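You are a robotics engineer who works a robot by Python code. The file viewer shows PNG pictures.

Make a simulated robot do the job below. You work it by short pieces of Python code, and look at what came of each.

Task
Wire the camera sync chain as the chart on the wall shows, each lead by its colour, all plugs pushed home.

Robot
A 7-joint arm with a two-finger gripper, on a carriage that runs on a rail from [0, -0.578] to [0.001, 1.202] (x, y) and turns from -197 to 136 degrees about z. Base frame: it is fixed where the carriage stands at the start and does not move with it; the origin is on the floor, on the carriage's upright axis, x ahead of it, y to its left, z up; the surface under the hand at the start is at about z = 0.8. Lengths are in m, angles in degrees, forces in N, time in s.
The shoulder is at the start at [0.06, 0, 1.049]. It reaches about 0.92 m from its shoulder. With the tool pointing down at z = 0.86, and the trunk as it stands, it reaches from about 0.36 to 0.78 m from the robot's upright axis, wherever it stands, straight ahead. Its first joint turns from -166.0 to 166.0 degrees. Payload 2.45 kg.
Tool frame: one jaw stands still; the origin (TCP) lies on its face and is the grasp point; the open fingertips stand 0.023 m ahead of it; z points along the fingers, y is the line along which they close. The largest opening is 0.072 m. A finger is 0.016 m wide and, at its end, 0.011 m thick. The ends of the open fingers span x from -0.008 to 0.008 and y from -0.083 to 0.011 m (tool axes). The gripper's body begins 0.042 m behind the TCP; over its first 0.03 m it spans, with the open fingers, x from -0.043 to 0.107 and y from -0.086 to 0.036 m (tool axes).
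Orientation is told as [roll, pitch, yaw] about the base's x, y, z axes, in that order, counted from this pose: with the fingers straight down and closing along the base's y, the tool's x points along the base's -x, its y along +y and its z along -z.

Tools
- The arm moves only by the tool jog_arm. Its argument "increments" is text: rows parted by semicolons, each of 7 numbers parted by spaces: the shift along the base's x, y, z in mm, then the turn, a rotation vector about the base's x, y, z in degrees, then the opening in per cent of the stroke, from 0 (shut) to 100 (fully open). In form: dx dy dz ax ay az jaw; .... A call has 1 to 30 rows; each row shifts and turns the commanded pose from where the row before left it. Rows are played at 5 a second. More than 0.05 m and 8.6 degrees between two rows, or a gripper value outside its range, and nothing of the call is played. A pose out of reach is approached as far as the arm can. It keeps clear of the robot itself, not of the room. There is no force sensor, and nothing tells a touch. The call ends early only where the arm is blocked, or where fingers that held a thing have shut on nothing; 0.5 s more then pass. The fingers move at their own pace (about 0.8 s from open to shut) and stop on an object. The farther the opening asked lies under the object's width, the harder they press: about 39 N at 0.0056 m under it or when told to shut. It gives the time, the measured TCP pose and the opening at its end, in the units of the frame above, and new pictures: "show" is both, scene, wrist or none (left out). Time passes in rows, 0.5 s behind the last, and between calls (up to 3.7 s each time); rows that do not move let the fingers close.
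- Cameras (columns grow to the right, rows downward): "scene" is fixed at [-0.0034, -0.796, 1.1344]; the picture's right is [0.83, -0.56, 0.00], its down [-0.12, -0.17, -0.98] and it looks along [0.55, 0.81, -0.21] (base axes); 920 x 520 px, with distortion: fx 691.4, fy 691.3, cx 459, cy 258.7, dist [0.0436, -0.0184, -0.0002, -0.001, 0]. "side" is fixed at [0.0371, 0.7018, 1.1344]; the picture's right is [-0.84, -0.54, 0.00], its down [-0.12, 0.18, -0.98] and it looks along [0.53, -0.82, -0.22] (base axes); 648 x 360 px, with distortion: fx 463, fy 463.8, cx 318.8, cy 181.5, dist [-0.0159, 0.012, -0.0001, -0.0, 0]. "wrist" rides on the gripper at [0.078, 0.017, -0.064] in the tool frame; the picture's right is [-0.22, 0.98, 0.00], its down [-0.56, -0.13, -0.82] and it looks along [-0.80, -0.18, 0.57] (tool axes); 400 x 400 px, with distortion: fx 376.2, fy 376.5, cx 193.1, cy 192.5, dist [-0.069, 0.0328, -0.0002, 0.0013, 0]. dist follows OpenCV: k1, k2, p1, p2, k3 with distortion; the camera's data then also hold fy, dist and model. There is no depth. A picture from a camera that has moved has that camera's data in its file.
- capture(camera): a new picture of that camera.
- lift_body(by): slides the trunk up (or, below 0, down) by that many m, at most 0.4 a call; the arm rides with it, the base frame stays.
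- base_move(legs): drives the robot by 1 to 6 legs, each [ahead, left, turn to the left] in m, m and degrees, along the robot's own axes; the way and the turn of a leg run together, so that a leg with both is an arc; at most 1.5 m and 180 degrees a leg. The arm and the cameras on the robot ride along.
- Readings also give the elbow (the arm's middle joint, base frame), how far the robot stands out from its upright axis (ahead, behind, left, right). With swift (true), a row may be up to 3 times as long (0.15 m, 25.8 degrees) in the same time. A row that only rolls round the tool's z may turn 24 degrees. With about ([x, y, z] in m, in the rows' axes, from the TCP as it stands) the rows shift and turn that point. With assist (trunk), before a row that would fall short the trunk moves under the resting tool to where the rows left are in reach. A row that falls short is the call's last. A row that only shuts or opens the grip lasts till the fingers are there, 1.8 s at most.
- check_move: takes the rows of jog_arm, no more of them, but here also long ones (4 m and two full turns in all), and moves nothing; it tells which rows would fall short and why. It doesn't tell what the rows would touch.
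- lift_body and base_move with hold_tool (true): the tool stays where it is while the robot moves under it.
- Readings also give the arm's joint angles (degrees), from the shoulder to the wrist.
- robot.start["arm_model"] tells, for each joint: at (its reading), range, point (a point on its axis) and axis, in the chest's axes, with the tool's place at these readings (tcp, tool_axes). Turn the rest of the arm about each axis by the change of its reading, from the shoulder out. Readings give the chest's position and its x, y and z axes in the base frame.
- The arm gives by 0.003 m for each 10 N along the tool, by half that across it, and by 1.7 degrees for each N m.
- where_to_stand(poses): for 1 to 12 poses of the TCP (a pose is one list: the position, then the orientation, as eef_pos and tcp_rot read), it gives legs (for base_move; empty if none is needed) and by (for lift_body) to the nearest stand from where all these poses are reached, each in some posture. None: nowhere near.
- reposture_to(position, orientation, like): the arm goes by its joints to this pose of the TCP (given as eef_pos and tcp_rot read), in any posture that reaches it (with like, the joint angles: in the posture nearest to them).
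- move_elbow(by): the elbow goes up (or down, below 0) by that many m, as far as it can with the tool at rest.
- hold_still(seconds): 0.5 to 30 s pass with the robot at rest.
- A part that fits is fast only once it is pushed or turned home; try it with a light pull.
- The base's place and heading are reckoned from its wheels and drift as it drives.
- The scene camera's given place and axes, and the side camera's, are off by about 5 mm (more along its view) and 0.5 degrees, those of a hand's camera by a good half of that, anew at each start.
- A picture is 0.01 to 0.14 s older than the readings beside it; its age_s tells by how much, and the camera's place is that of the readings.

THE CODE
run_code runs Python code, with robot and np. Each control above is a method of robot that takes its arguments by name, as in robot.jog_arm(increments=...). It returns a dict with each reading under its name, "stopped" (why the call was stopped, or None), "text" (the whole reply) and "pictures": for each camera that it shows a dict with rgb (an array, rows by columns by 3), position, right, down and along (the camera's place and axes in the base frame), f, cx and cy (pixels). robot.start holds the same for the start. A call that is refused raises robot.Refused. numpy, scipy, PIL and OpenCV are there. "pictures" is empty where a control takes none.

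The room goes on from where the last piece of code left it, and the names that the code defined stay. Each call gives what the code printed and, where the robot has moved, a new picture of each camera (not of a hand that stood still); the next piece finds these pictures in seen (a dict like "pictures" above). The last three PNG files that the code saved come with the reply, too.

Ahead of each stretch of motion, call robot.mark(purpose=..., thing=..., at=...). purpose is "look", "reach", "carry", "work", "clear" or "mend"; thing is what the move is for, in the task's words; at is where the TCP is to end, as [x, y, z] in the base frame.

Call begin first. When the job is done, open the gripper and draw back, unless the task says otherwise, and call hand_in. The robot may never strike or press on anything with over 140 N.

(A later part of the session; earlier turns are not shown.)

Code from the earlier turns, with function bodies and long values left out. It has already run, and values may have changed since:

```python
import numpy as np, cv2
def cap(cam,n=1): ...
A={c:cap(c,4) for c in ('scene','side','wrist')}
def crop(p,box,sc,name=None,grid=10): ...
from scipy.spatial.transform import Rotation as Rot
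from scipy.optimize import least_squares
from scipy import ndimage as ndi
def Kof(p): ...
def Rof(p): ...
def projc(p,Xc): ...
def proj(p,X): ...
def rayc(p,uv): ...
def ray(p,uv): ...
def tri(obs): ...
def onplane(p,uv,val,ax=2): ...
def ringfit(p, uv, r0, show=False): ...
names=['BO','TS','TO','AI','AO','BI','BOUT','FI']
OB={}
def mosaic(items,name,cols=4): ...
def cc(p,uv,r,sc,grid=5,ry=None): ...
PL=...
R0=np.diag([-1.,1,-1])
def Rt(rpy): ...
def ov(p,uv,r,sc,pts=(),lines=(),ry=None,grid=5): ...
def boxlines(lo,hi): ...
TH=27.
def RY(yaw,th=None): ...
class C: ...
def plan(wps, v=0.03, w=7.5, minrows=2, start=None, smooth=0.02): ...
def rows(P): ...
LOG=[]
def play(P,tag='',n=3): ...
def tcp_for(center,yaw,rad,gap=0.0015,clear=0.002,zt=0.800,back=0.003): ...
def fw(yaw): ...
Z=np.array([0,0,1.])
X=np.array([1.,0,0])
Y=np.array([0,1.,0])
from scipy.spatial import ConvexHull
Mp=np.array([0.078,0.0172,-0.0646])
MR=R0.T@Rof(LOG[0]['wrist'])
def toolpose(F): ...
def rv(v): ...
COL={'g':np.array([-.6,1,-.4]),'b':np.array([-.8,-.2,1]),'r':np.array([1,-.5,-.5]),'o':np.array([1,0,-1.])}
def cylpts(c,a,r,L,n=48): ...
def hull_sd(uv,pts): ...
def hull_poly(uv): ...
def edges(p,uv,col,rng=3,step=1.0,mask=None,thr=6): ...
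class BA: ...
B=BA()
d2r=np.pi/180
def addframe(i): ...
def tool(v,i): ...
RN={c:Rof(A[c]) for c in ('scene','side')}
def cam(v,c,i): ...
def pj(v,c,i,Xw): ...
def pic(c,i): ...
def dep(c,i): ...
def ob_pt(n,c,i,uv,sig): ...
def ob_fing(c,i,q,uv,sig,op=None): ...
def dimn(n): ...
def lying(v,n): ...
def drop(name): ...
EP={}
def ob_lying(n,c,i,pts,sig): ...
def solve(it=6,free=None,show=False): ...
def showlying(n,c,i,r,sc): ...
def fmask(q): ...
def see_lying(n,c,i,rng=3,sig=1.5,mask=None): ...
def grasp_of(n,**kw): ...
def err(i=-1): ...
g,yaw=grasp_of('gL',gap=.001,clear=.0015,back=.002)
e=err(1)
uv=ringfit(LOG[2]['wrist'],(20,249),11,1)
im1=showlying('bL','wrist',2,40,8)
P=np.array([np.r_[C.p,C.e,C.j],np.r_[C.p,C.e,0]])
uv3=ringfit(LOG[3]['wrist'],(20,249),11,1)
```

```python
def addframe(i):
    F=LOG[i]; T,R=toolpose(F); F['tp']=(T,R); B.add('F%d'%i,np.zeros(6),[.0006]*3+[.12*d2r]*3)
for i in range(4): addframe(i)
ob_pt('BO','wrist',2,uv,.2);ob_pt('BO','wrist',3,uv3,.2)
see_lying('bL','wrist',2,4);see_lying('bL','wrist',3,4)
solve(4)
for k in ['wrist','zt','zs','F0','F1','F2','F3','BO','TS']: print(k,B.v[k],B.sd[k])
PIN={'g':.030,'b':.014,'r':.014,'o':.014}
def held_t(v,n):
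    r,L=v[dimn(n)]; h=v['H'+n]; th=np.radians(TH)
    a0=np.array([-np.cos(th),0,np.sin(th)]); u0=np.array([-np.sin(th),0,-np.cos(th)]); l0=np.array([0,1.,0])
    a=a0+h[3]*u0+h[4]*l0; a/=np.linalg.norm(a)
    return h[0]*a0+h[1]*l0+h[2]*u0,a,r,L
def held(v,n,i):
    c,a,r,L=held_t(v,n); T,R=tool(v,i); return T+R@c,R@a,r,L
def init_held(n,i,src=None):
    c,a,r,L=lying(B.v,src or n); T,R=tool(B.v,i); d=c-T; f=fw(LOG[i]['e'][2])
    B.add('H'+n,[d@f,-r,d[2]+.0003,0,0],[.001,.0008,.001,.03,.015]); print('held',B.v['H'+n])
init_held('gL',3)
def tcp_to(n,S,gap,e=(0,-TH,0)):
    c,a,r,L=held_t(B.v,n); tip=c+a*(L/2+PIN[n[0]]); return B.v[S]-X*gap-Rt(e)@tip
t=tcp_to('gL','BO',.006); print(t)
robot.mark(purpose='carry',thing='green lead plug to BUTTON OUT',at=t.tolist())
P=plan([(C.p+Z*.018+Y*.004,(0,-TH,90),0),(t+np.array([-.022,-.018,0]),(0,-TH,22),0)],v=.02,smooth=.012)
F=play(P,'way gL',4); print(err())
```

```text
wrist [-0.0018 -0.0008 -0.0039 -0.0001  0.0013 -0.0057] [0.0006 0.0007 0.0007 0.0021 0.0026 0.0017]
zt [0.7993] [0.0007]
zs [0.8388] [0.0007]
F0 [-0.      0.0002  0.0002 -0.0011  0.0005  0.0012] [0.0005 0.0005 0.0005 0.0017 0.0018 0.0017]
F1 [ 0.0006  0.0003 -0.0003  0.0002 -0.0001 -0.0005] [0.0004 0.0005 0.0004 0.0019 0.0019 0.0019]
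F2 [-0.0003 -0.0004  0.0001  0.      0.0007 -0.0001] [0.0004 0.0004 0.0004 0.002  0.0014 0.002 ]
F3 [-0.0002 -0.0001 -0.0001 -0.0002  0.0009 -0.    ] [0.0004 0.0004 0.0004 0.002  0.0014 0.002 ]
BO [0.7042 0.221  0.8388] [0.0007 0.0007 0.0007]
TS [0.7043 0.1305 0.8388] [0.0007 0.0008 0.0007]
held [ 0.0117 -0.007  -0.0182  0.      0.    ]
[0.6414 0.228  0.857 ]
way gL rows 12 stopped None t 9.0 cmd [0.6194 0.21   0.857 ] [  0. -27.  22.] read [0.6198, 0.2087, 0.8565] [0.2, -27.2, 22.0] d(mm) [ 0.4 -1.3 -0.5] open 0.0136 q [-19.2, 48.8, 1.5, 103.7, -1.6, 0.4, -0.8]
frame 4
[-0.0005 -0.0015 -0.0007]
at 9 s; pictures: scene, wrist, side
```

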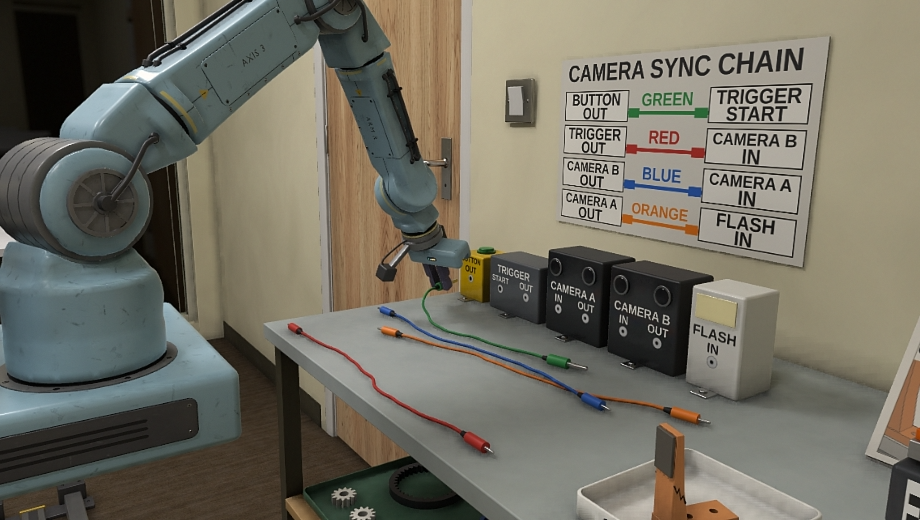

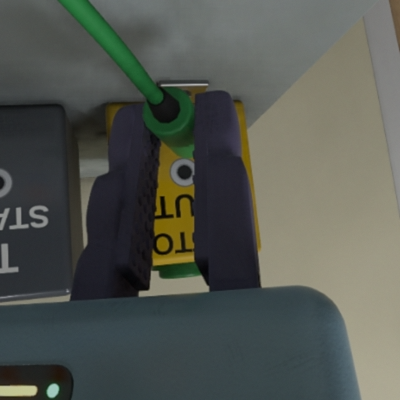

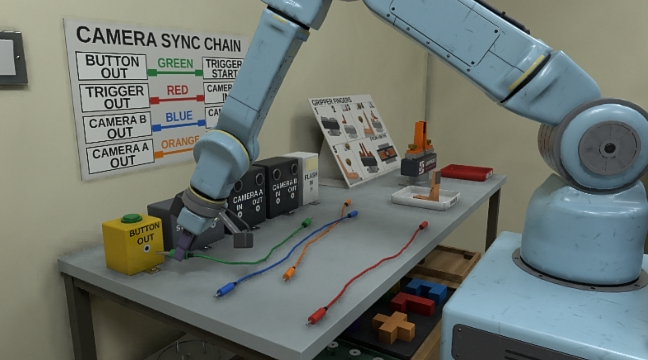

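```python
from scipy.special import erf
def sockfit(n,c,i,mask=None,ro=.006,show=True,init=None):
    # ring on the box face seen through the camera model; fit a pixel shift
    p=LOG[i][c]; g=p['rgb'].astype(float); S=B.v[n]
    u0=pj(B.v,c,i,S)[0]; J=np.stack([(pj(B.v,c,i,S+d*.003)[0]-pj(B.v,c,i,S-d*.003)[0])/.006 for d in (Y,Z)],1); Ji=np.linalg.inv(J)
    u=u0.copy() if init is None else np.array(init,float)
    for rep in range(2):
        R=int(np.abs(J).max()*.012)+3; ys,xs=np.mgrid[int(u[1])-R:int(u[1])+R,int(u[0])-R:int(u[0])+R]; xs=xs.ravel();ys=ys.ravel()
        m=(np.linalg.norm((np.c_[xs,ys]-u)@Ji.T,axis=1)<.0082)&(xs>=0)&(ys>=0)&(xs<g.shape[1])&(ys<g.shape[0])
        if c=='wrist': m&=~((xs>190)&(xs<246))
        if mask is not None: m&=~mask(xs,ys)
        xs=xs[m];ys=ys[m];v=g[ys,xs]
        def res(q):
            w=(np.c_[xs,ys]-q[:2])@Ji.T; rr=np.linalg.norm(w,axis=1)+1e-9; gr=np.linalg.norm(w@Ji,axis=1)/rr
            o=.5*(1+erf((q[4]*1e-3-rr)/gr/q[3]/1.414)); h=.5*(1+erf((q[2]*1e-3-rr)/gr/q[3]/1.414))
            Bm=np.stack([1-o,o-h,h],1); return (Bm@np.linalg.lstsq(Bm,v,rcond=None)[0]-v).ravel()
        r=least_squares(res,[u[0],u[1],3.2 if n in('BO','TS') else 2,1.5,6],bounds=([-50,-50,1.2,.3,5.5],[1000,1000,4,3,6.5]),loss='soft_l1',f_scale=10); u=r.x[:2]
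    if show: print(n,c,i,'fit',r.x,'shift',u-u0,'rms',round(np.sqrt(np.mean(r.fun**2)),1))
    return u
def see_sock(n,i,sig=.2,**k):
    u=sockfit(n,'wrist',i,**k); drop(f'{n}/wrist/{i}'); ob_pt(n,'wrist',i,u,sig)
def circ(c,a,r): return cylpts(c,a,r,0)[np.r_[0:48,0]]
def showheld(n,c,i,r,sc,socks=(),lines=True):
    C_,a,rr,L=held(B.v,n,i); uv=pj(B.v,c,i,cylpts(C_,a,rr,L)); pl=PIN[n[0]]
    pin=pj(B.v,c,i,cylpts(C_+a*(L+pl)/2,a,.0031 if n[0]=='g' else .00175,pl))
    ls=[hull_poly(uv),hull_poly(pin)]+[pj(B.v,c,i,circ(B.v[s_],X,.006)) for s_ in socks]
    if c=='wrist': ls+=[pj(B.v,c,i,circ(C_-a*L/2,a,rr))]
    return ov(LOG[i][c],pj(B.v,c,i,C_+a*(L/2+(0 if c=='wrist' else pl/2)))[0],r,sc,EP.get(('H'+n,c,i),[]) if lines else [],ls if lines else [],grid=10 if c=='wrist' else 5)
see_sock('BO',4); see_sock('TS',4,.5); solve(3)
for k in ['wrist','zt','zs','F4','BO','TS']: print(k,B.v[k],B.sd[k])
mosaic([showheld('gL','wrist',4,70,5,['BO']),showheld('gL','side',4,25,14,['BO']),showheld('gL','scene',4,25,14,['BO']),showheld('gL','side',4,25,14,lines=False)],'a.png',2)
```

```text
BO wrist 4 fit [183.9472 171.7792   3.9459   1.0824   6.5   ] shift [-1.7827 -0.1104] rms 9.6
TS wrist 4 fit [ -2.6971 182.7303   3.3137   1.0454   6.5   ] shift [-2.0898 -0.0572] rms 7.1
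wrist [-0.0015 -0.0008 -0.004   0.      0.0006 -0.0056] [0.0006 0.0007 0.0006 0.0021 0.0025 0.0016]
zt [0.7993] [0.0007]
zs [0.8389] [0.0007]
F4 [-0.      0.0004  0.0001  0.0001 -0.0001  0.0004] [0.0005 0.0005 0.0003 0.0018 0.002  0.002 ]
BO [0.7039 0.2206 0.8389] [0.0006 0.0006 0.0007]
TS [0.7041 0.1301 0.8389] [0.0006 0.0007 0.0007]
at 9 s; pictures: a.png
```

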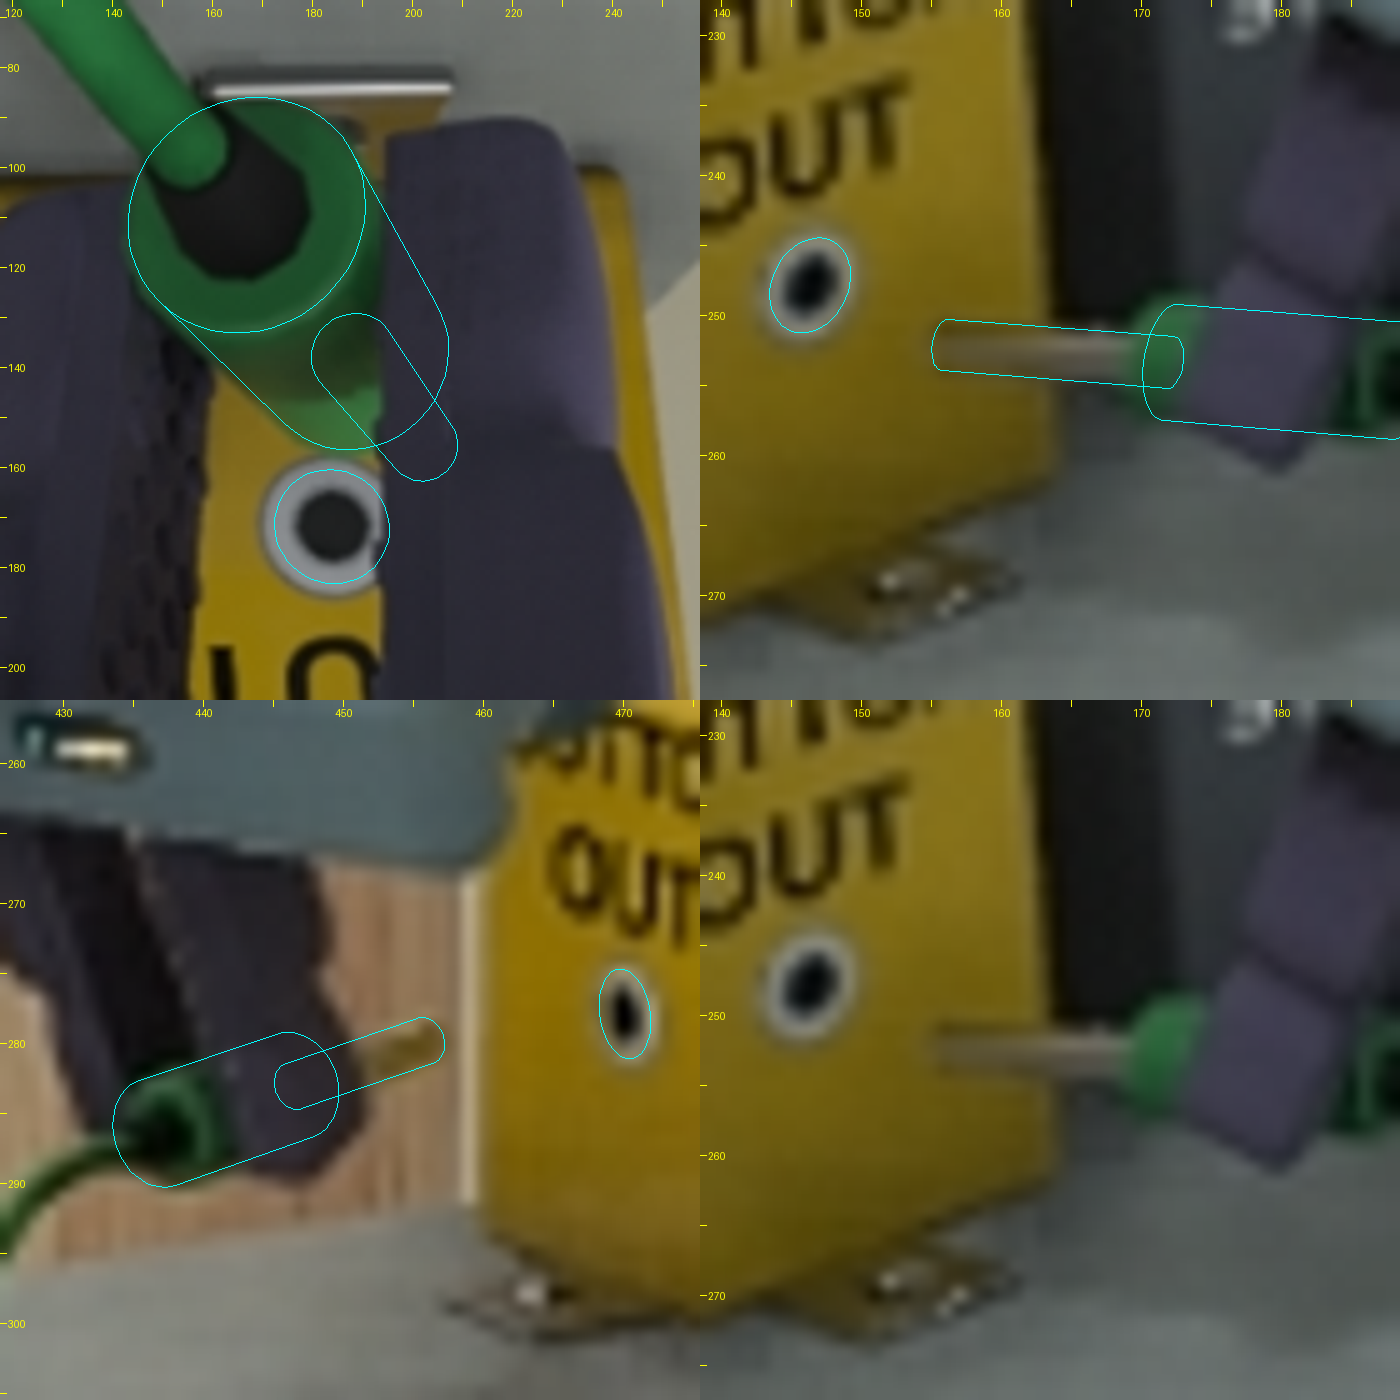

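```python
import inspect
def sockfit(n,c,i,mask=None,show=True,init=None):
    p=LOG[i][c]; g=p['rgb'].astype(float); S=B.v[n]; big=n in('BO','TS'); ro=7.2 if big else 6.
    u0=pj(B.v,c,i,S)[0]; J=np.stack([(pj(B.v,c,i,S+d*.003)[0]-pj(B.v,c,i,S-d*.003)[0])/.006 for d in (Y,Z)],1); Ji=np.linalg.inv(J)
    u=u0.copy() if init is None else np.array(init,float)
    for rep in range(2):
        R=int(np.abs(J).max()*.014)+3; ys,xs=np.mgrid[int(u[1])-R:int(u[1])+R,int(u[0])-R:int(u[0])+R]; xs=xs.ravel();ys=ys.ravel()
        m=(np.linalg.norm((np.c_[xs,ys]-u)@Ji.T,axis=1)<ro*1e-3+.0025)&(xs>=0)&(ys>=0)&(xs<g.shape[1])&(ys<g.shape[0])
        if c=='wrist': m&=~((xs>190)&(xs<246))
        if mask is not None: m&=~mask(xs,ys)
        xs=xs[m];ys=ys[m];v=g[ys,xs]
        def res(q):
            w=(np.c_[xs,ys]-q[:2])@Ji.T; rr=np.linalg.norm(w,axis=1)+1e-9; gr=np.linalg.norm(w@Ji,axis=1)/rr
            o=.5*(1+erf((q[4]*1e-3-rr)/gr/q[3]/1.414)); h=.5*(1+erf((q[2]*1e-3-rr)/gr/q[3]/1.414))
            Bm=np.stack([1-o,o-h,h],1); return (Bm@np.linalg.lstsq(Bm,v,rcond=None)[0]-v).ravel()
        r=least_squares(res,[u[0],u[1],3.6 if big else 2,1.5,ro],bounds=([-50,-50,1.2,.3,5.],[1000,1000,4.3,3,8]),loss='soft_l1',f_scale=10); u=r.x[:2]
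    if show: print(n,c,i,'fit',r.x,'shift',u-u0,'rms',round(np.sqrt(np.mean(r.fun**2)),1))
    return u
def gedges(p,q,nrm,rng,thr,W=None):
    g=p['rgb'].astype(float); k=np.arange(-rng-1.5,rng+1.51,.1); out=[]
    for a,b in zip(q,nrm):
        pts=a+np.outer(k,b)
        v=np.stack([ndi.map_coordinates(g[...,ch],[pts[:,1],pts[:,0]],order=1,mode='nearest') for ch in range(3)],1)
        d=ndi.gaussian_filter1d(v,7,axis=0,order=1,mode='nearest')*10
        gr=np.linalg.norm(d,axis=1) if W is None else d@W
        i=15+np.argmax(gr[15:-15])
        if gr[i]>thr and i not in(15,len(k)-16): out.append(pts[i])
    return np.array(out).reshape(-1,2)
def resample(uv,step=1.5):
    H=hull_poly(uv); d=np.r_[0,np.cumsum(np.linalg.norm(np.diff(H,axis=0),axis=1))]
    ss=np.arange(0,d[-1],step); f=lambda s:np.stack([np.interp(s%d[-1],d,H[:,k]) for k in (0,1)],1)
    t=f(ss+1)-f(ss-1); nr=np.c_[t[:,1],-t[:,0]]; return f(ss),nr/np.linalg.norm(nr,axis=1)[:,None]
def pjt(v,Xt):
    e=v['wrist']; return projc(A['wrist'],(np.atleast_2d(Xt)-(Mp+MR@e[:3]))@(MR@rv(e[3:])))
def curves(v,n):
    c,a,r,L=held_t(v,n); return pjt(v,cylpts(c,a,r,L)),pjt(v,circ(c-a*L/2,a,r)),pjt(v,circ(c-a*L/2,a,v['rb'][0]))
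B.add('rb',.004,.0005)
def see_held(n,i,rng=3):
    full,rear,boot=curves(B.v,n); p=LOG[i]['wrist']; ctr=rear.mean(0)
    q,nr=resample(full); m=(q[:,0]<190)&(hull_sd(rear,q)>1)&(q[:,1]>ctr[1]+12); e1=gedges(p,q[m],nr[m],rng,3)
    q,nr=resample(rear); ang=np.degrees(np.arctan2(nr[:,1],nr[:,0])); m=(q[:,0]<190)&((ang>-95)); e2=gedges(p,q[m],nr[m],rng,2)
    q,nr=resample(boot); ang=np.degrees(np.arctan2(nr[:,1],nr[:,0])); m=(ang>-30)&(ang<140); e3=gedges(p,q[m],nr[m],rng,2,COL[n[0]])
    EP['H'+n,'wrist',i]=np.r_[e1,e2,e3]; drop('H'+n)
    def f(v):
        a,b,c=curves(v,n); return np.r_[hull_sd(a,e1)/1.,hull_sd(b,e2)/1.5,hull_sd(c,e3)/1.5]
    B.obs.append(('H'+n,['H'+n,'wrist','rb',dimn(n)],f))
def fit_held(n,i):
    for rng in (4,2.5,2): see_held(n,i,rng); solve(3,free=['H'+n])
    print('held',B.v['H'+n],B.sd['H'+n])
see_sock('BO',4); see_sock('TS',4,.5)
fit_held('gL',4)
ob_fing('side',4,(-.008,.006,.023),np.array([173.1,257.8]),1.); ob_fing('side',4,(.008,.006,.023),np.array([180.4,261.5]),1.)
solve(3)
for k in ['wrist','zt','zs','F4','BO','TS','HgL','rb','dg']: print(k,B.v[k],B.sd[k])
mosaic([showheld('gL','wrist',4,70,5,['BO']),showheld('gL','side',4,25,14,['BO']),showheld('gL','scene',4,25,14,['BO'])],'a.png',2)
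```

```text
BO wrist 4 fit [184.0064 171.7787   3.8687   0.9076   7.2021] shift [ 0.0413 -0.0063] rms 11.8
TS wrist 4 fit [ -4.2012 182.8126   3.8275   0.9377   7.1346] shift [-1.532   0.0957] rms 3.1
held [ 0.0092 -0.0064 -0.0167  0.0191  0.0063] [0.0006 0.0002 0.0002 0.0062 0.0074]
wrist [-0.0015 -0.0013 -0.003  -0.0005  0.0012 -0.006 ] [0.0005 0.0006 0.0005 0.0021 0.0025 0.0015]
zt [0.799] [0.0006]
zs [0.8386] [0.0006]
F4 [ 0.0003  0.0006 -0.0001  0.0002 -0.0003  0.0006] [0.0005 0.0004 0.0003 0.0018 0.002  0.002 ]
BO [0.7035 0.2209 0.8385] [0.0005 0.0005 0.0006]
TS [0.7038 0.1306 0.8385] [0.0006 0.0006 0.0006]
HgL [ 0.0099 -0.0064 -0.0172  0.017   0.0082] [0.0007 0.0004 0.0005 0.0067 0.0077]
rb [0.0037] [0.0001]
dg [0.0071 0.03  ] [0.     0.0001]
at 9 s; pictures: a.png
```

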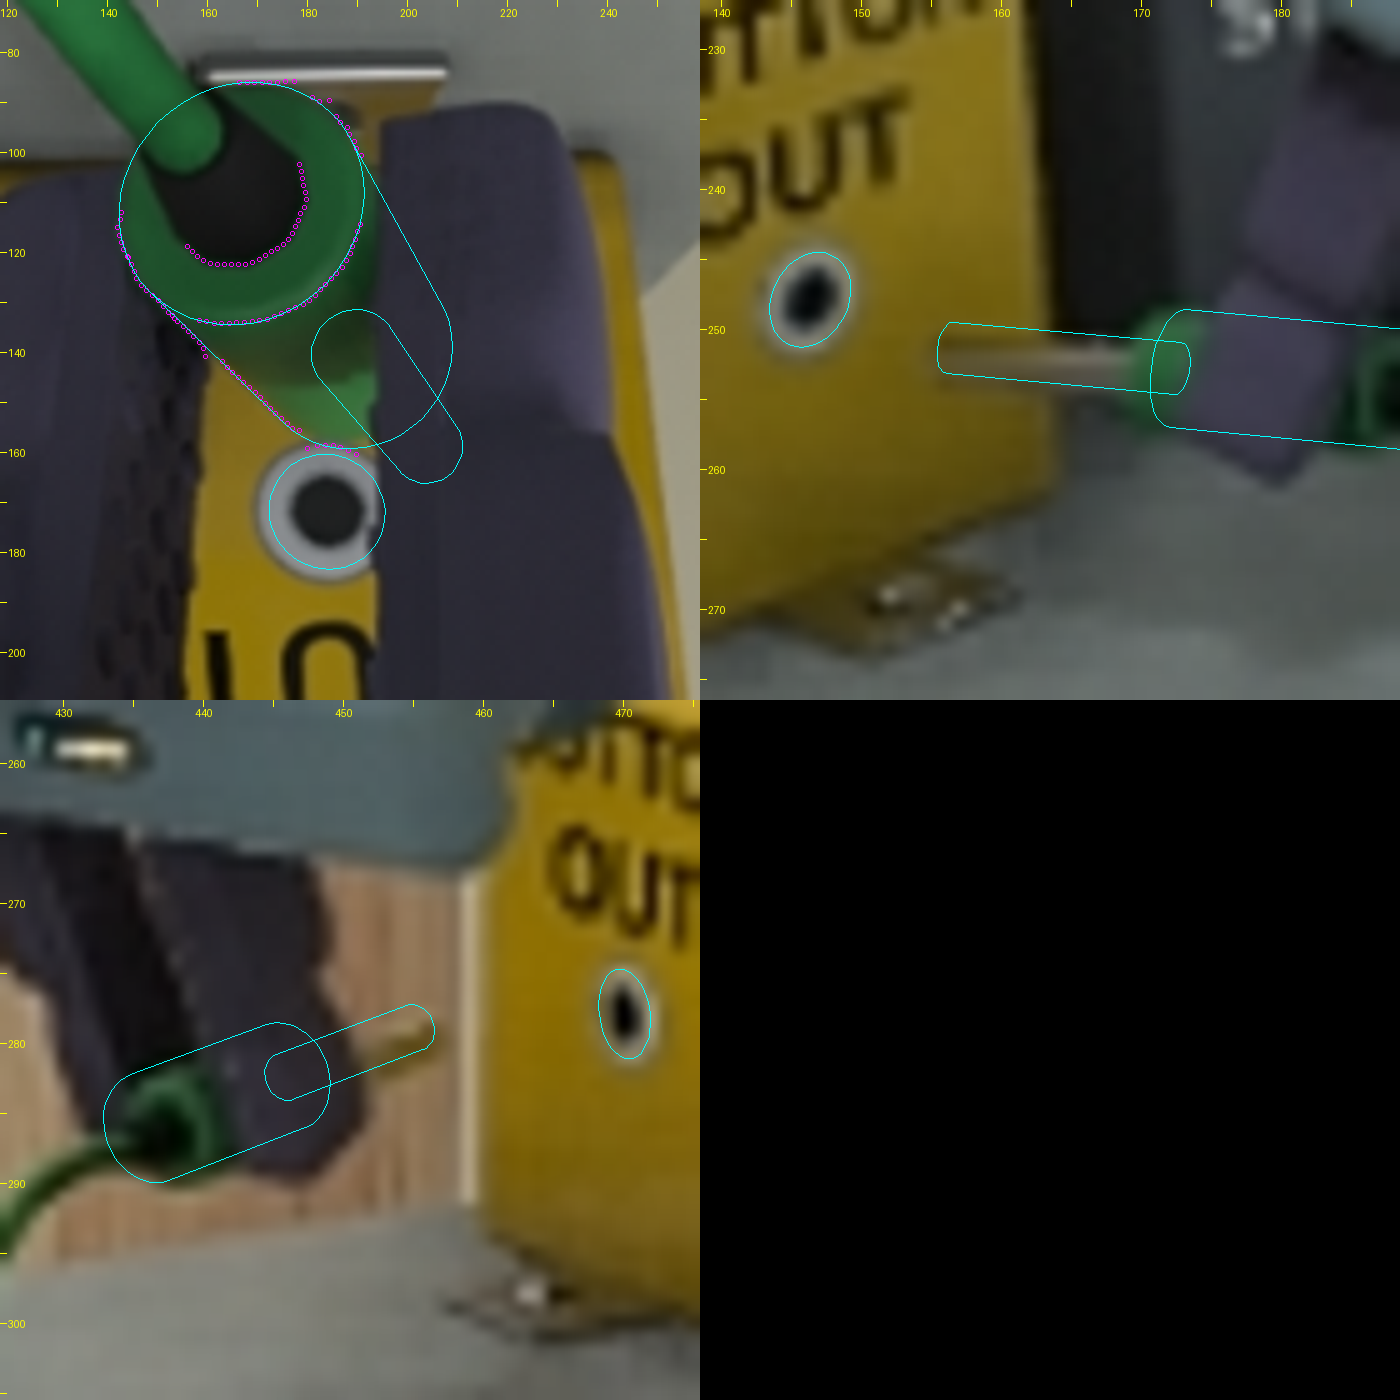

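```python
COL['g']=np.array([-1,1,0.])
def see_held(n,i,rng=3):
    full,rear,boot=curves(B.v,n); p=LOG[i]['wrist']; ctr=rear.mean(0)
    q,nr=resample(full); m=(q[:,0]<190)&(hull_sd(rear,q)>1)&(q[:,1]>ctr[1]+12); e1=gedges(p,q[m],nr[m],rng,2.5,-COL[n[0]])
    q,nr=resample(rear); ang=np.degrees(np.arctan2(nr[:,1],nr[:,0])); m=(q[:,0]<190)&((ang>-95)); e2=gedges(p,q[m],nr[m],rng,2)
    q,nr=resample(boot); ang=np.degrees(np.arctan2(nr[:,1],nr[:,0])); m=(ang>-30)&(ang<140); e3=gedges(p,q[m],nr[m],rng,2,COL[n[0]])
    EP['H'+n,'wrist',i]=np.r_[e1,e2,e3]; drop('H'+n)
    def f(v):
        a,b,c=curves(v,n); return np.r_[hull_sd(a,e1)/1.5,(hull_sd(b,e2)-v['eb'][0])/2.5,hull_sd(c,e3)/2]
    B.obs.append(('H'+n,['H'+n,'wrist','rb','eb',dimn(n)],f))
B.add('eb',0,.5)
def fingmask(c,i,w):
    T,R=tool(B.v,i); hs=[]
    for y0,y1 in((0,.011),(-w-.011,-w)):
        q=np.array([[x,y,z] for x in(-.008,.008) for y in(y0,y1) for z in(-.04,.023)]); hs.append(pj(B.v,c,i,q@R.T+T))
    Tc,_=cam(B.v,c,i); near=0 if (R.T@(Tc-T))[1]>-w/2 else 1
    return lambda q: hull_sd(hs[near],np.atleast_2d(q))[0]<1.2
def see_held_fixed(n,c,i,sig=1.):
    uv=pj(B.v,c,i,cylpts(*held(B.v,n,i))); pts=edges(LOG[i][c],uv,n[0],2.5,mask=fingmask(c,i,2*B.v[dimn(n)][0]),thr=7)
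    if len(pts):
        C_,a,r,L=held(B.v,n,i); u0,u1=pj(B.v,c,i,[C_,C_+a*L/2]); pts=pts[(pts-u0)@(u1-u0)>0]
    EP['H'+n,c,i]=pts; drop(f'H{n}/{c}/{i}')
    if len(pts): B.obs.append((f'H{n}/{c}/{i}',['H'+n,c,'F%d'%i,dimn(n)],lambda v:(hull_sd(pj(v,c,i,cylpts(*held(v,n,i))),pts)+.15)/sig))
def pinline(n,c,i,pts,sig=.3):
    pts=np.array(pts,float); drop(f'P{n}/{c}/{i}')
    def f(v):
        C_,a,r,L=held(v,n,i); u0,u1=pj(v,c,i,[C_,C_+a*.04]); d=(u1-u0)/np.linalg.norm(u1-u0); return ((pts-u0)@np.array([-d[1],d[0]]))/sig
    B.obs.append((f'P{n}/{c}/{i}',['H'+n,c,'F%d'%i],f))
D=LOG[4]['side']['rgb'].astype(float); 
for col in (157,159,161):
    v=D[247:259,col,2]-np.median(D[[246,247,248,257,258,259],col,2]); v=np.clip(v,0,None); print(col,v.round(),247+(v*np.arange(12)).sum()/v.sum())
pinline('gL','side',4,[(157,252.2),(161,252.4),(166,252.6)]); pinline('gL','scene',4,[(454.5,280.7)])
B.v['HgL']=B.pr['HgL'][0].copy()
see_held('gL',4,2.5); see_held_fixed('gL','side',4); solve(4); see_held('gL',4,2); see_held_fixed('gL','side',4); solve(3)
for k in ['wrist','zt','zs','F4','BO','TS','HgL','rb','dg','eb']: print(k,B.v[k],B.sd[k])
mosaic([showheld('gL','wrist',4,70,5,['BO']),showheld('gL','side',4,25,14,['BO']),showheld('gL','scene',4,25,14,['BO'])],'a.png',2)
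```

```text
157 [ 1.  0.  3. 12.  5. 31. 32. 15.  8.  1.  0.  0.] 252.4351851851852
159 [ 0.  0.  0. 11.  6. 35. 35. 21. 13.  2.  0.  0.] 252.78048780487805
161 [ 2.  0.  2.  8. 10. 40. 36. 20. 16.  2.  0.  0.] 252.66544117647058
wrist [-0.0013 -0.0009 -0.0035  0.      0.0009 -0.006 ] [0.0005 0.0006 0.0006 0.0021 0.0025 0.0015]
zt [0.7994] [0.0006]
zs [0.8389] [0.0006]
F4 [ 0.0006  0.0005 -0.0001  0.0001 -0.0002  0.0001] [0.0005 0.0004 0.0003 0.0018 0.002  0.002 ]
BO [0.7032 0.2207 0.8389] [0.0005 0.0006 0.0006]
TS [0.7034 0.1304 0.8389] [0.0005 0.0006 0.0006]
HgL [ 0.0124 -0.007  -0.0181  0.0041 -0.0059] [0.0007 0.0004 0.0005 0.0073 0.0083]
rb [0.0038] [0.0001]
dg [0.007 0.03 ] [0.     0.0001]
eb [0.649] [0.3233]
at 9 s; pictures: a.png
```

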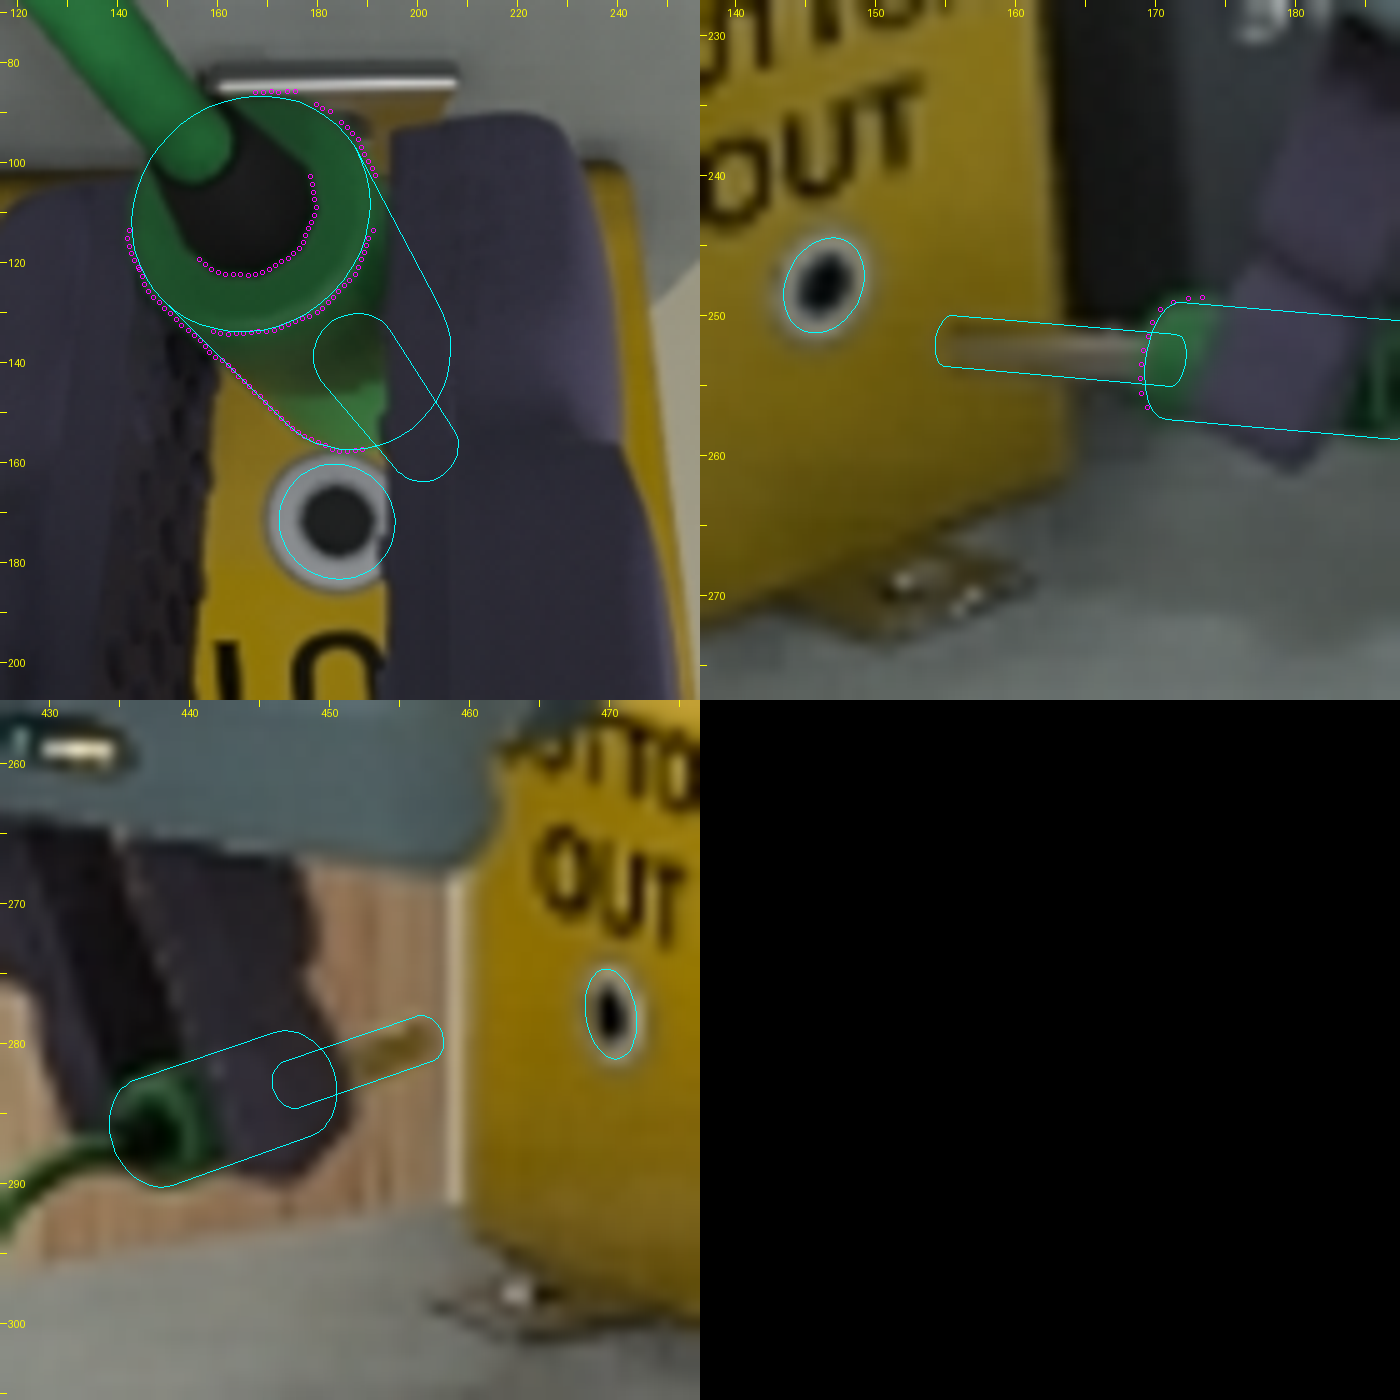

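```python
def rerr(i):
    T,R=tool(B.v,i); return np.degrees(Rot.from_matrix(R@Rt(LOG[i]['e']).T).as_rotvec())
for i in range(5): print(i,err(i)*1000,rerr(i))
def tipoff(n,S,i):
    def f(v):
        C_,a,r,L=held(v,n,i); return C_+a*(L/2+PIN[n[0]])-v[S]
    d=f(B.v); J=np.zeros((3,len(B.cov)))
    for k in ('H'+n,'F%d'%i,S):
        if k in B.off:
            for j in range(len(B.v[k])):
                B.v[k][j]+=1e-6; J[:,B.off[k]+j]=(f(B.v)-d)/1e-6; B.v[k][j]-=1e-6
    a=held(B.v,n,i)[1]
    print('tip-socket mm',(d*1000).round(2),'sd',(np.sqrt(np.diag(J@B.cov@J.T))*1000).round(2),'axis yaw,pitch',np.degrees(a[1:]).round(2)); return d
t=tcp_to('gL','BO',.004)-np.array([0,-.0007,-.0007]); print(t)
P=plan([(t-X*.008,(0,-TH,2),0),(t,(0,-TH,0),0)],v=.01,w=6,smooth=.006)
print(robot.check_move(increments=rows(P))['text'])
F=play(P,'pre BO',4); print(err())
see_sock('TS',5); see_held_fixed('gL','side',5); solve(3); tipoff('gL','BO',5)
mosaic([showheld('gL','wrist',5,70,5,['BO']),showheld('gL','side',5,25,14,['BO']),showheld('gL','scene',5,25,14,['BO']),showheld('gL','side',5,25,14,lines=False)],'a.png',2)
```

```text
0 [ 0.4176 -0.108   0.6492] [-0.0812  0.0586  0.0557]
1 [-0.639  -0.3159 -0.4746] [ 0.1032 -0.0377 -0.063 ]
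2 [-0.1358 -0.6606 -0.1453] [ 0.0772  0.0767 -0.0115]
3 [-0.0711 -0.3589 -0.4519] [ 0.0595  0.0915 -0.008 ]
4 [ 0.1796 -1.0099 -0.7491] [ 0.0731 -0.1053  0.0798]
[0.6418 0.2287 0.8575]
every row is in reach
pre BO rows 6 stopped None t 10.6 cmd [0.6418 0.2287 0.8575] [  0. -27.   0.] read [0.6418, 0.228, 0.8589] [0.0, -27.1, 0.1] d(mm) [-0.  -0.7  1.4] open 0.0136 q [-36.3, 52.9, -17.9, 96.0, 10.1, 9.7, 13.9]
frame 5
[-0.0004 -0.0018  0.0003]
TS wrist 5 fit [ 25.7791 182.2805   3.9034   0.8972   7.1653] shift [-2.3795  0.2152] rms 4.0
tip-socket mm [-3.86 -0.21  0.84] sd [0.87 0.68 0.44] axis yaw,pitch [-0.25  0.15]
at 11 s; pictures: scene, wrist, side, a.png
```

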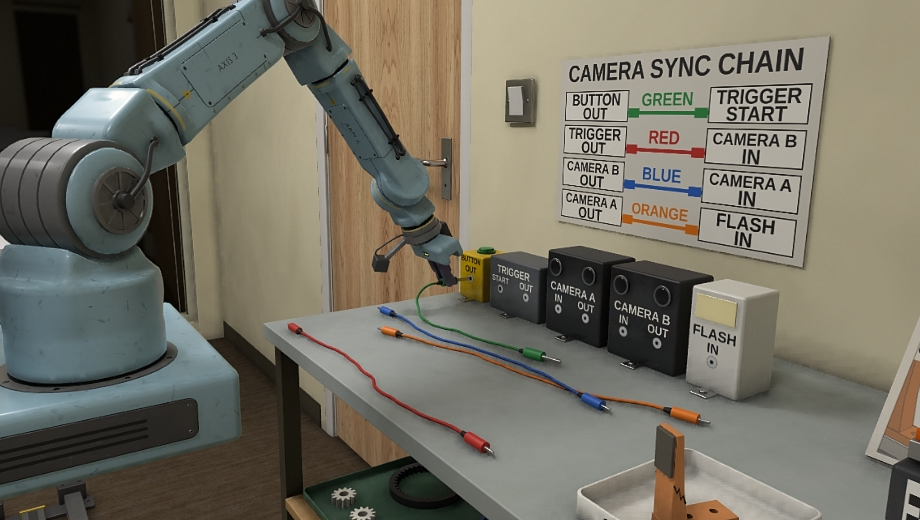

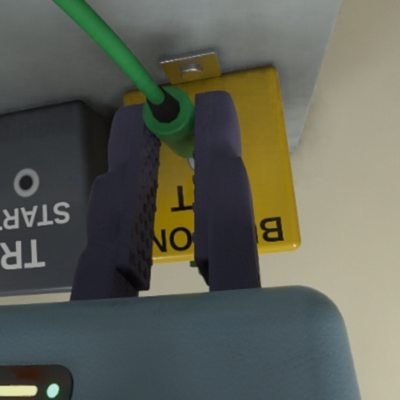

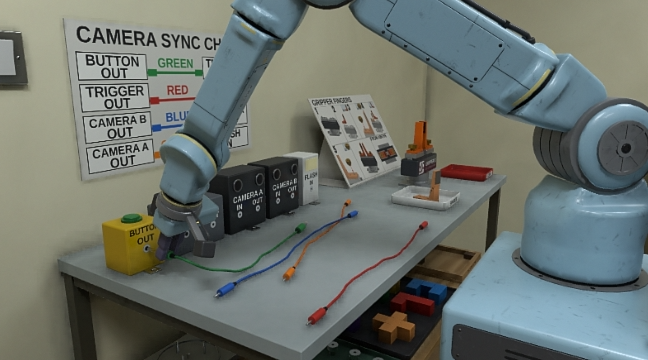

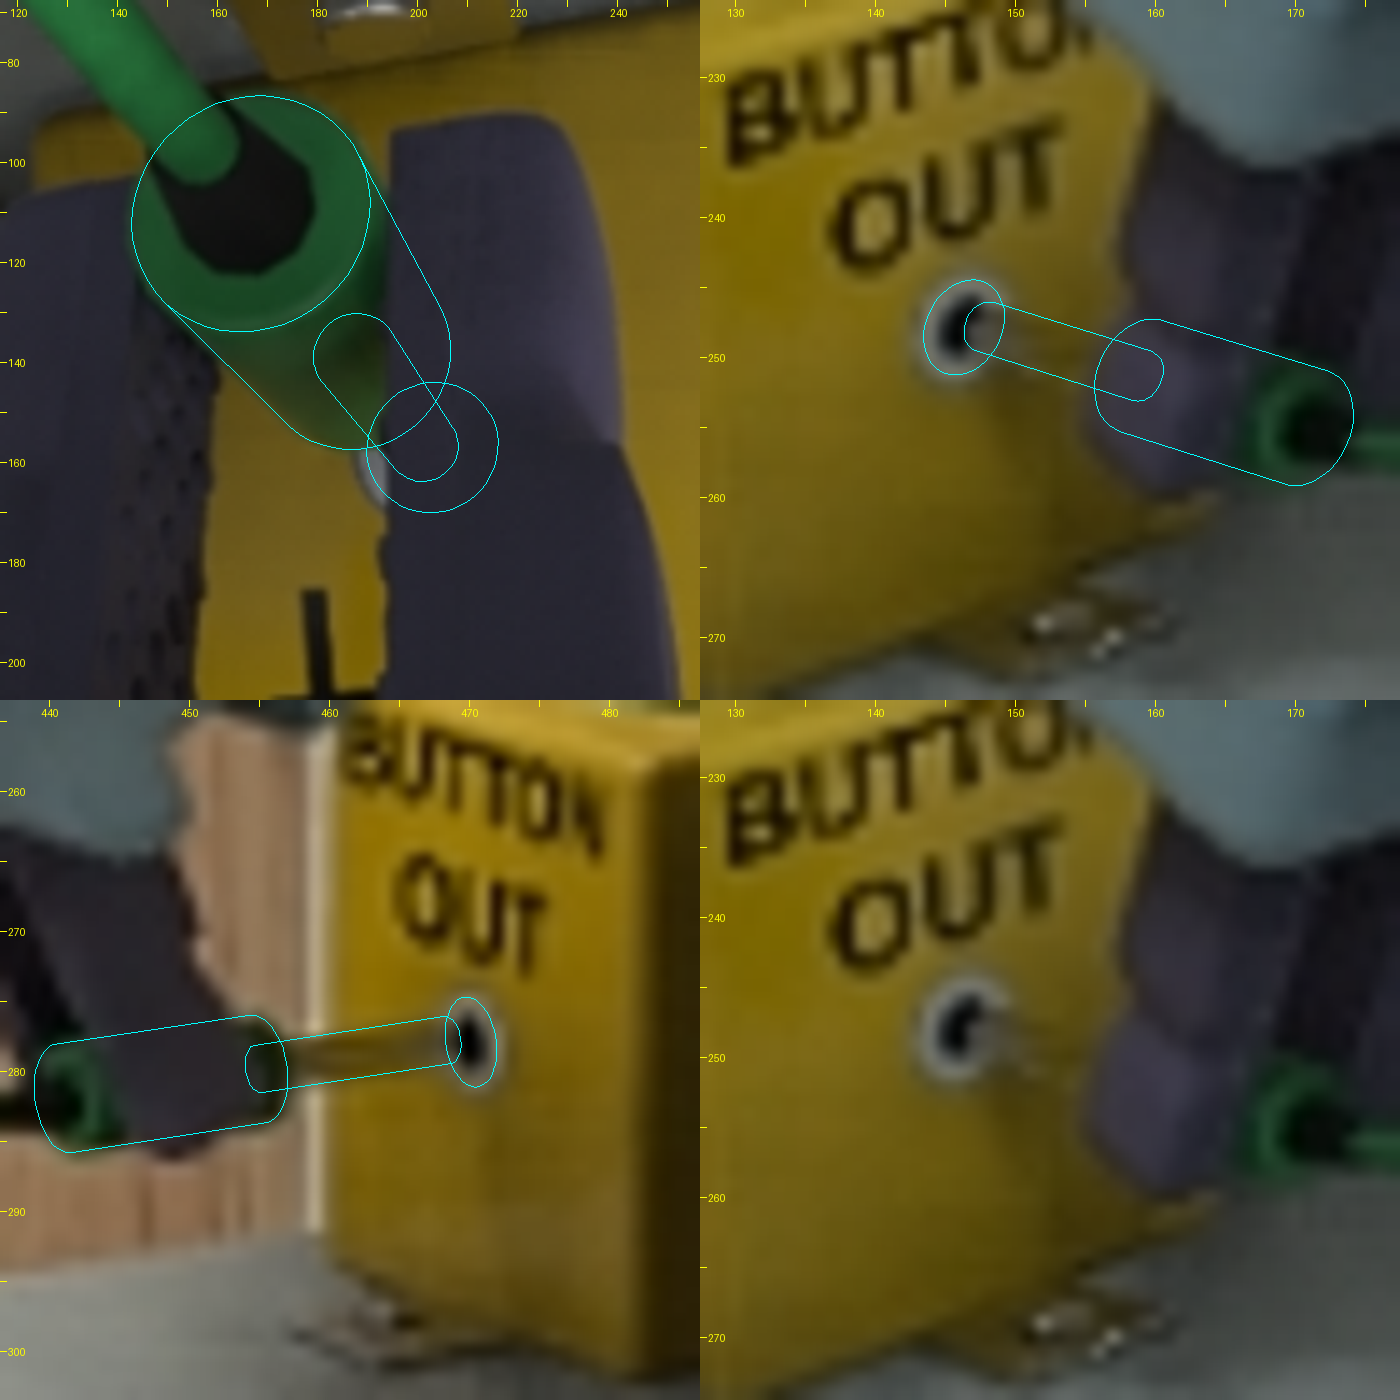

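```python
def line(pts,jaw=None):
    return np.array([np.r_[C.p,C.e,C.j]]+[np.r_[p,C.e,C.j if jaw is None else jaw] for p in pts])
b=C.p+np.array([0,.0003,-.0008])
robot.mark(purpose='work',thing='push green plug home in BUTTON OUT',at=(b+X*.035).tolist())
F=play(line([b+X*.002,b+X*.005,b+X*.008,b+X*.010]),'in BO',4); print(err())
see_sock('TS',6); solve(3); tipoff('gL','BO',6)
def view(n,S,i=-1):
    i=i%len(LOG)
    mosaic([showheld(n,'wrist',i,60,4,[S]),showheld(n,'side',i,20,12,[S]),showheld(n,'scene',i,24,10,[S]),showheld(n,'wrist',i,60,4,lines=False),showheld(n,'side',i,20,12,lines=False),showheld(n,'scene',i,24,10,lines=False)],'a.png',3)
view('gL','BO')
```

```text
in BO rows 4 stopped None t 11.6 cmd [0.6518 0.229  0.8567] [  0. -27.   0.] read [0.6519, 0.2283, 0.8574] [-0.1, -27.1, 0.1] d(mm) [ 0.1 -0.7  0.7] open 0.0136 q [-35.7, 53.9, -18.0, 93.6, 9.6, 11.2, 13.4]
frame 6
[ 0.0001 -0.0003  0.0005]
TS wrist 6 fit [ 12.2128 180.2723   3.8902   0.9276   7.1649] shift [1.9912 0.3796] rms 4.2
tip-socket mm [5.91 0.45 0.27] sd [0.86 0.68 0.44] axis yaw,pitch [-0.31  0.3 ]
at 12 s; pictures: scene, wrist, side, a.png
```

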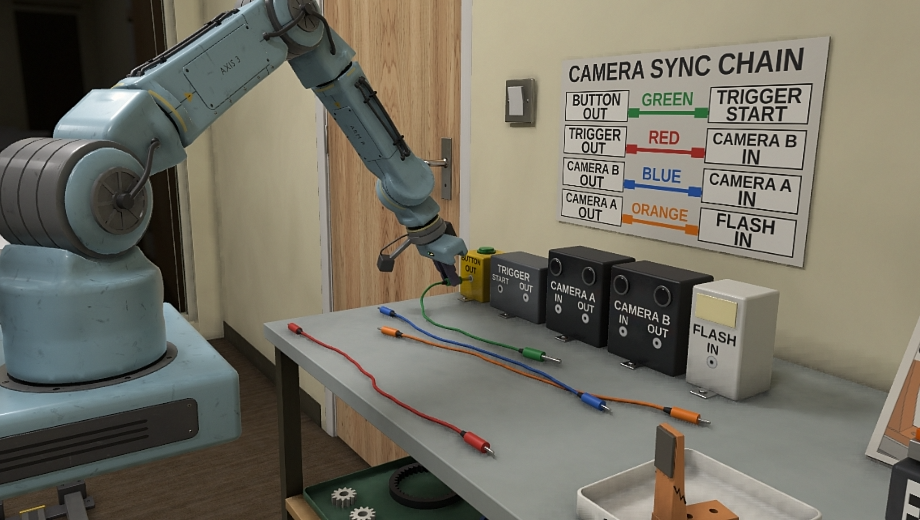

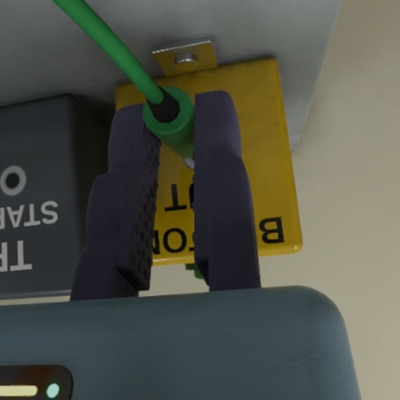

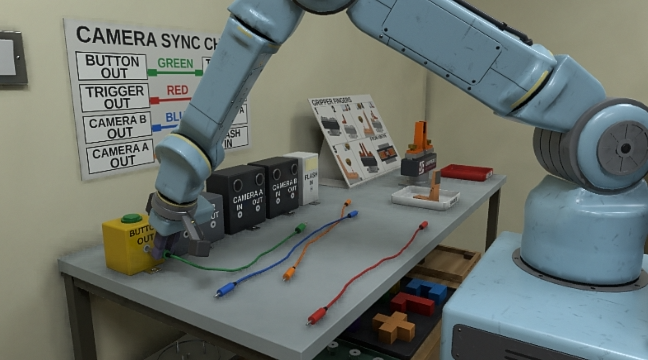

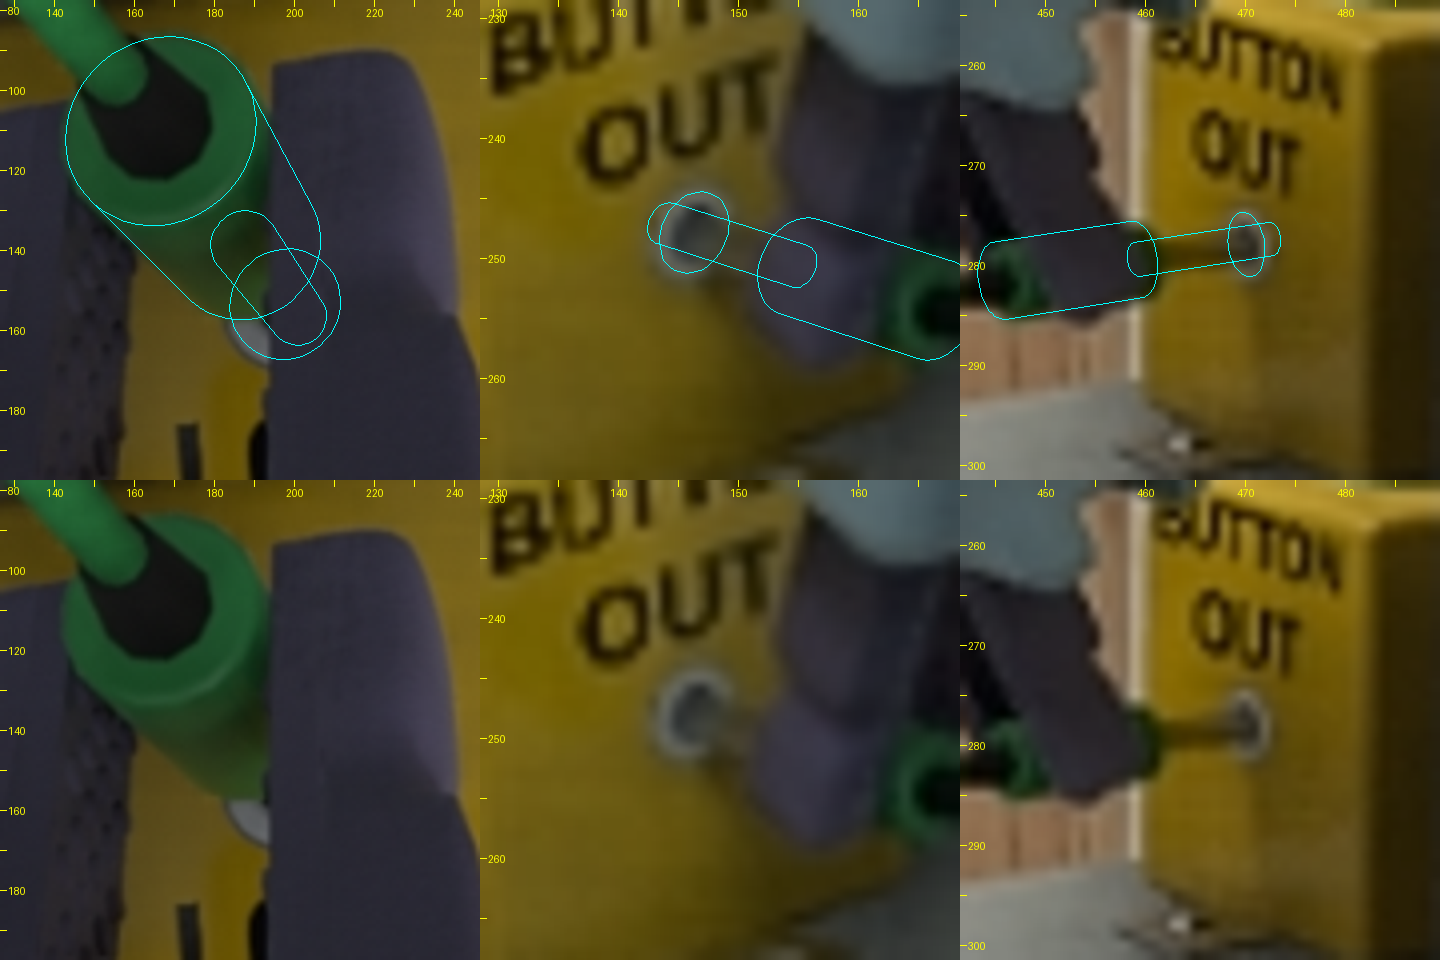

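```python
b=C.p+np.array([0,-.0002,-.0002])
F=play(line([b+X*d for d in(.005,.011,.017,.021,.024,.0265,.0265)]),'home BO',4); print(err(),rerr(7))
tipoff('gL','BO',7); view('gL','BO')
```

```text
home BO rows 7 stopped None t 13.1 cmd [0.6783 0.2288 0.8565] [  0. -27.   0.] read [0.6756, 0.2279, 0.8574] [-0.1, -26.8, -0.2] d(mm) [-2.7 -0.9  0.9] open 0.0136 q [-34.4, 56.1, -18.1, 87.9, 8.4, 15.5, 12.2]
frame 7
[-0.0028 -0.0018  0.0009] [-0.2587  0.0933 -0.2564]
tip-socket mm [29.7  -1.21  0.44] sd [0.74 0.64 0.43] axis yaw,pitch [-0.6   0.15]
at 13 s; pictures: scene, wrist, side, a.png
```

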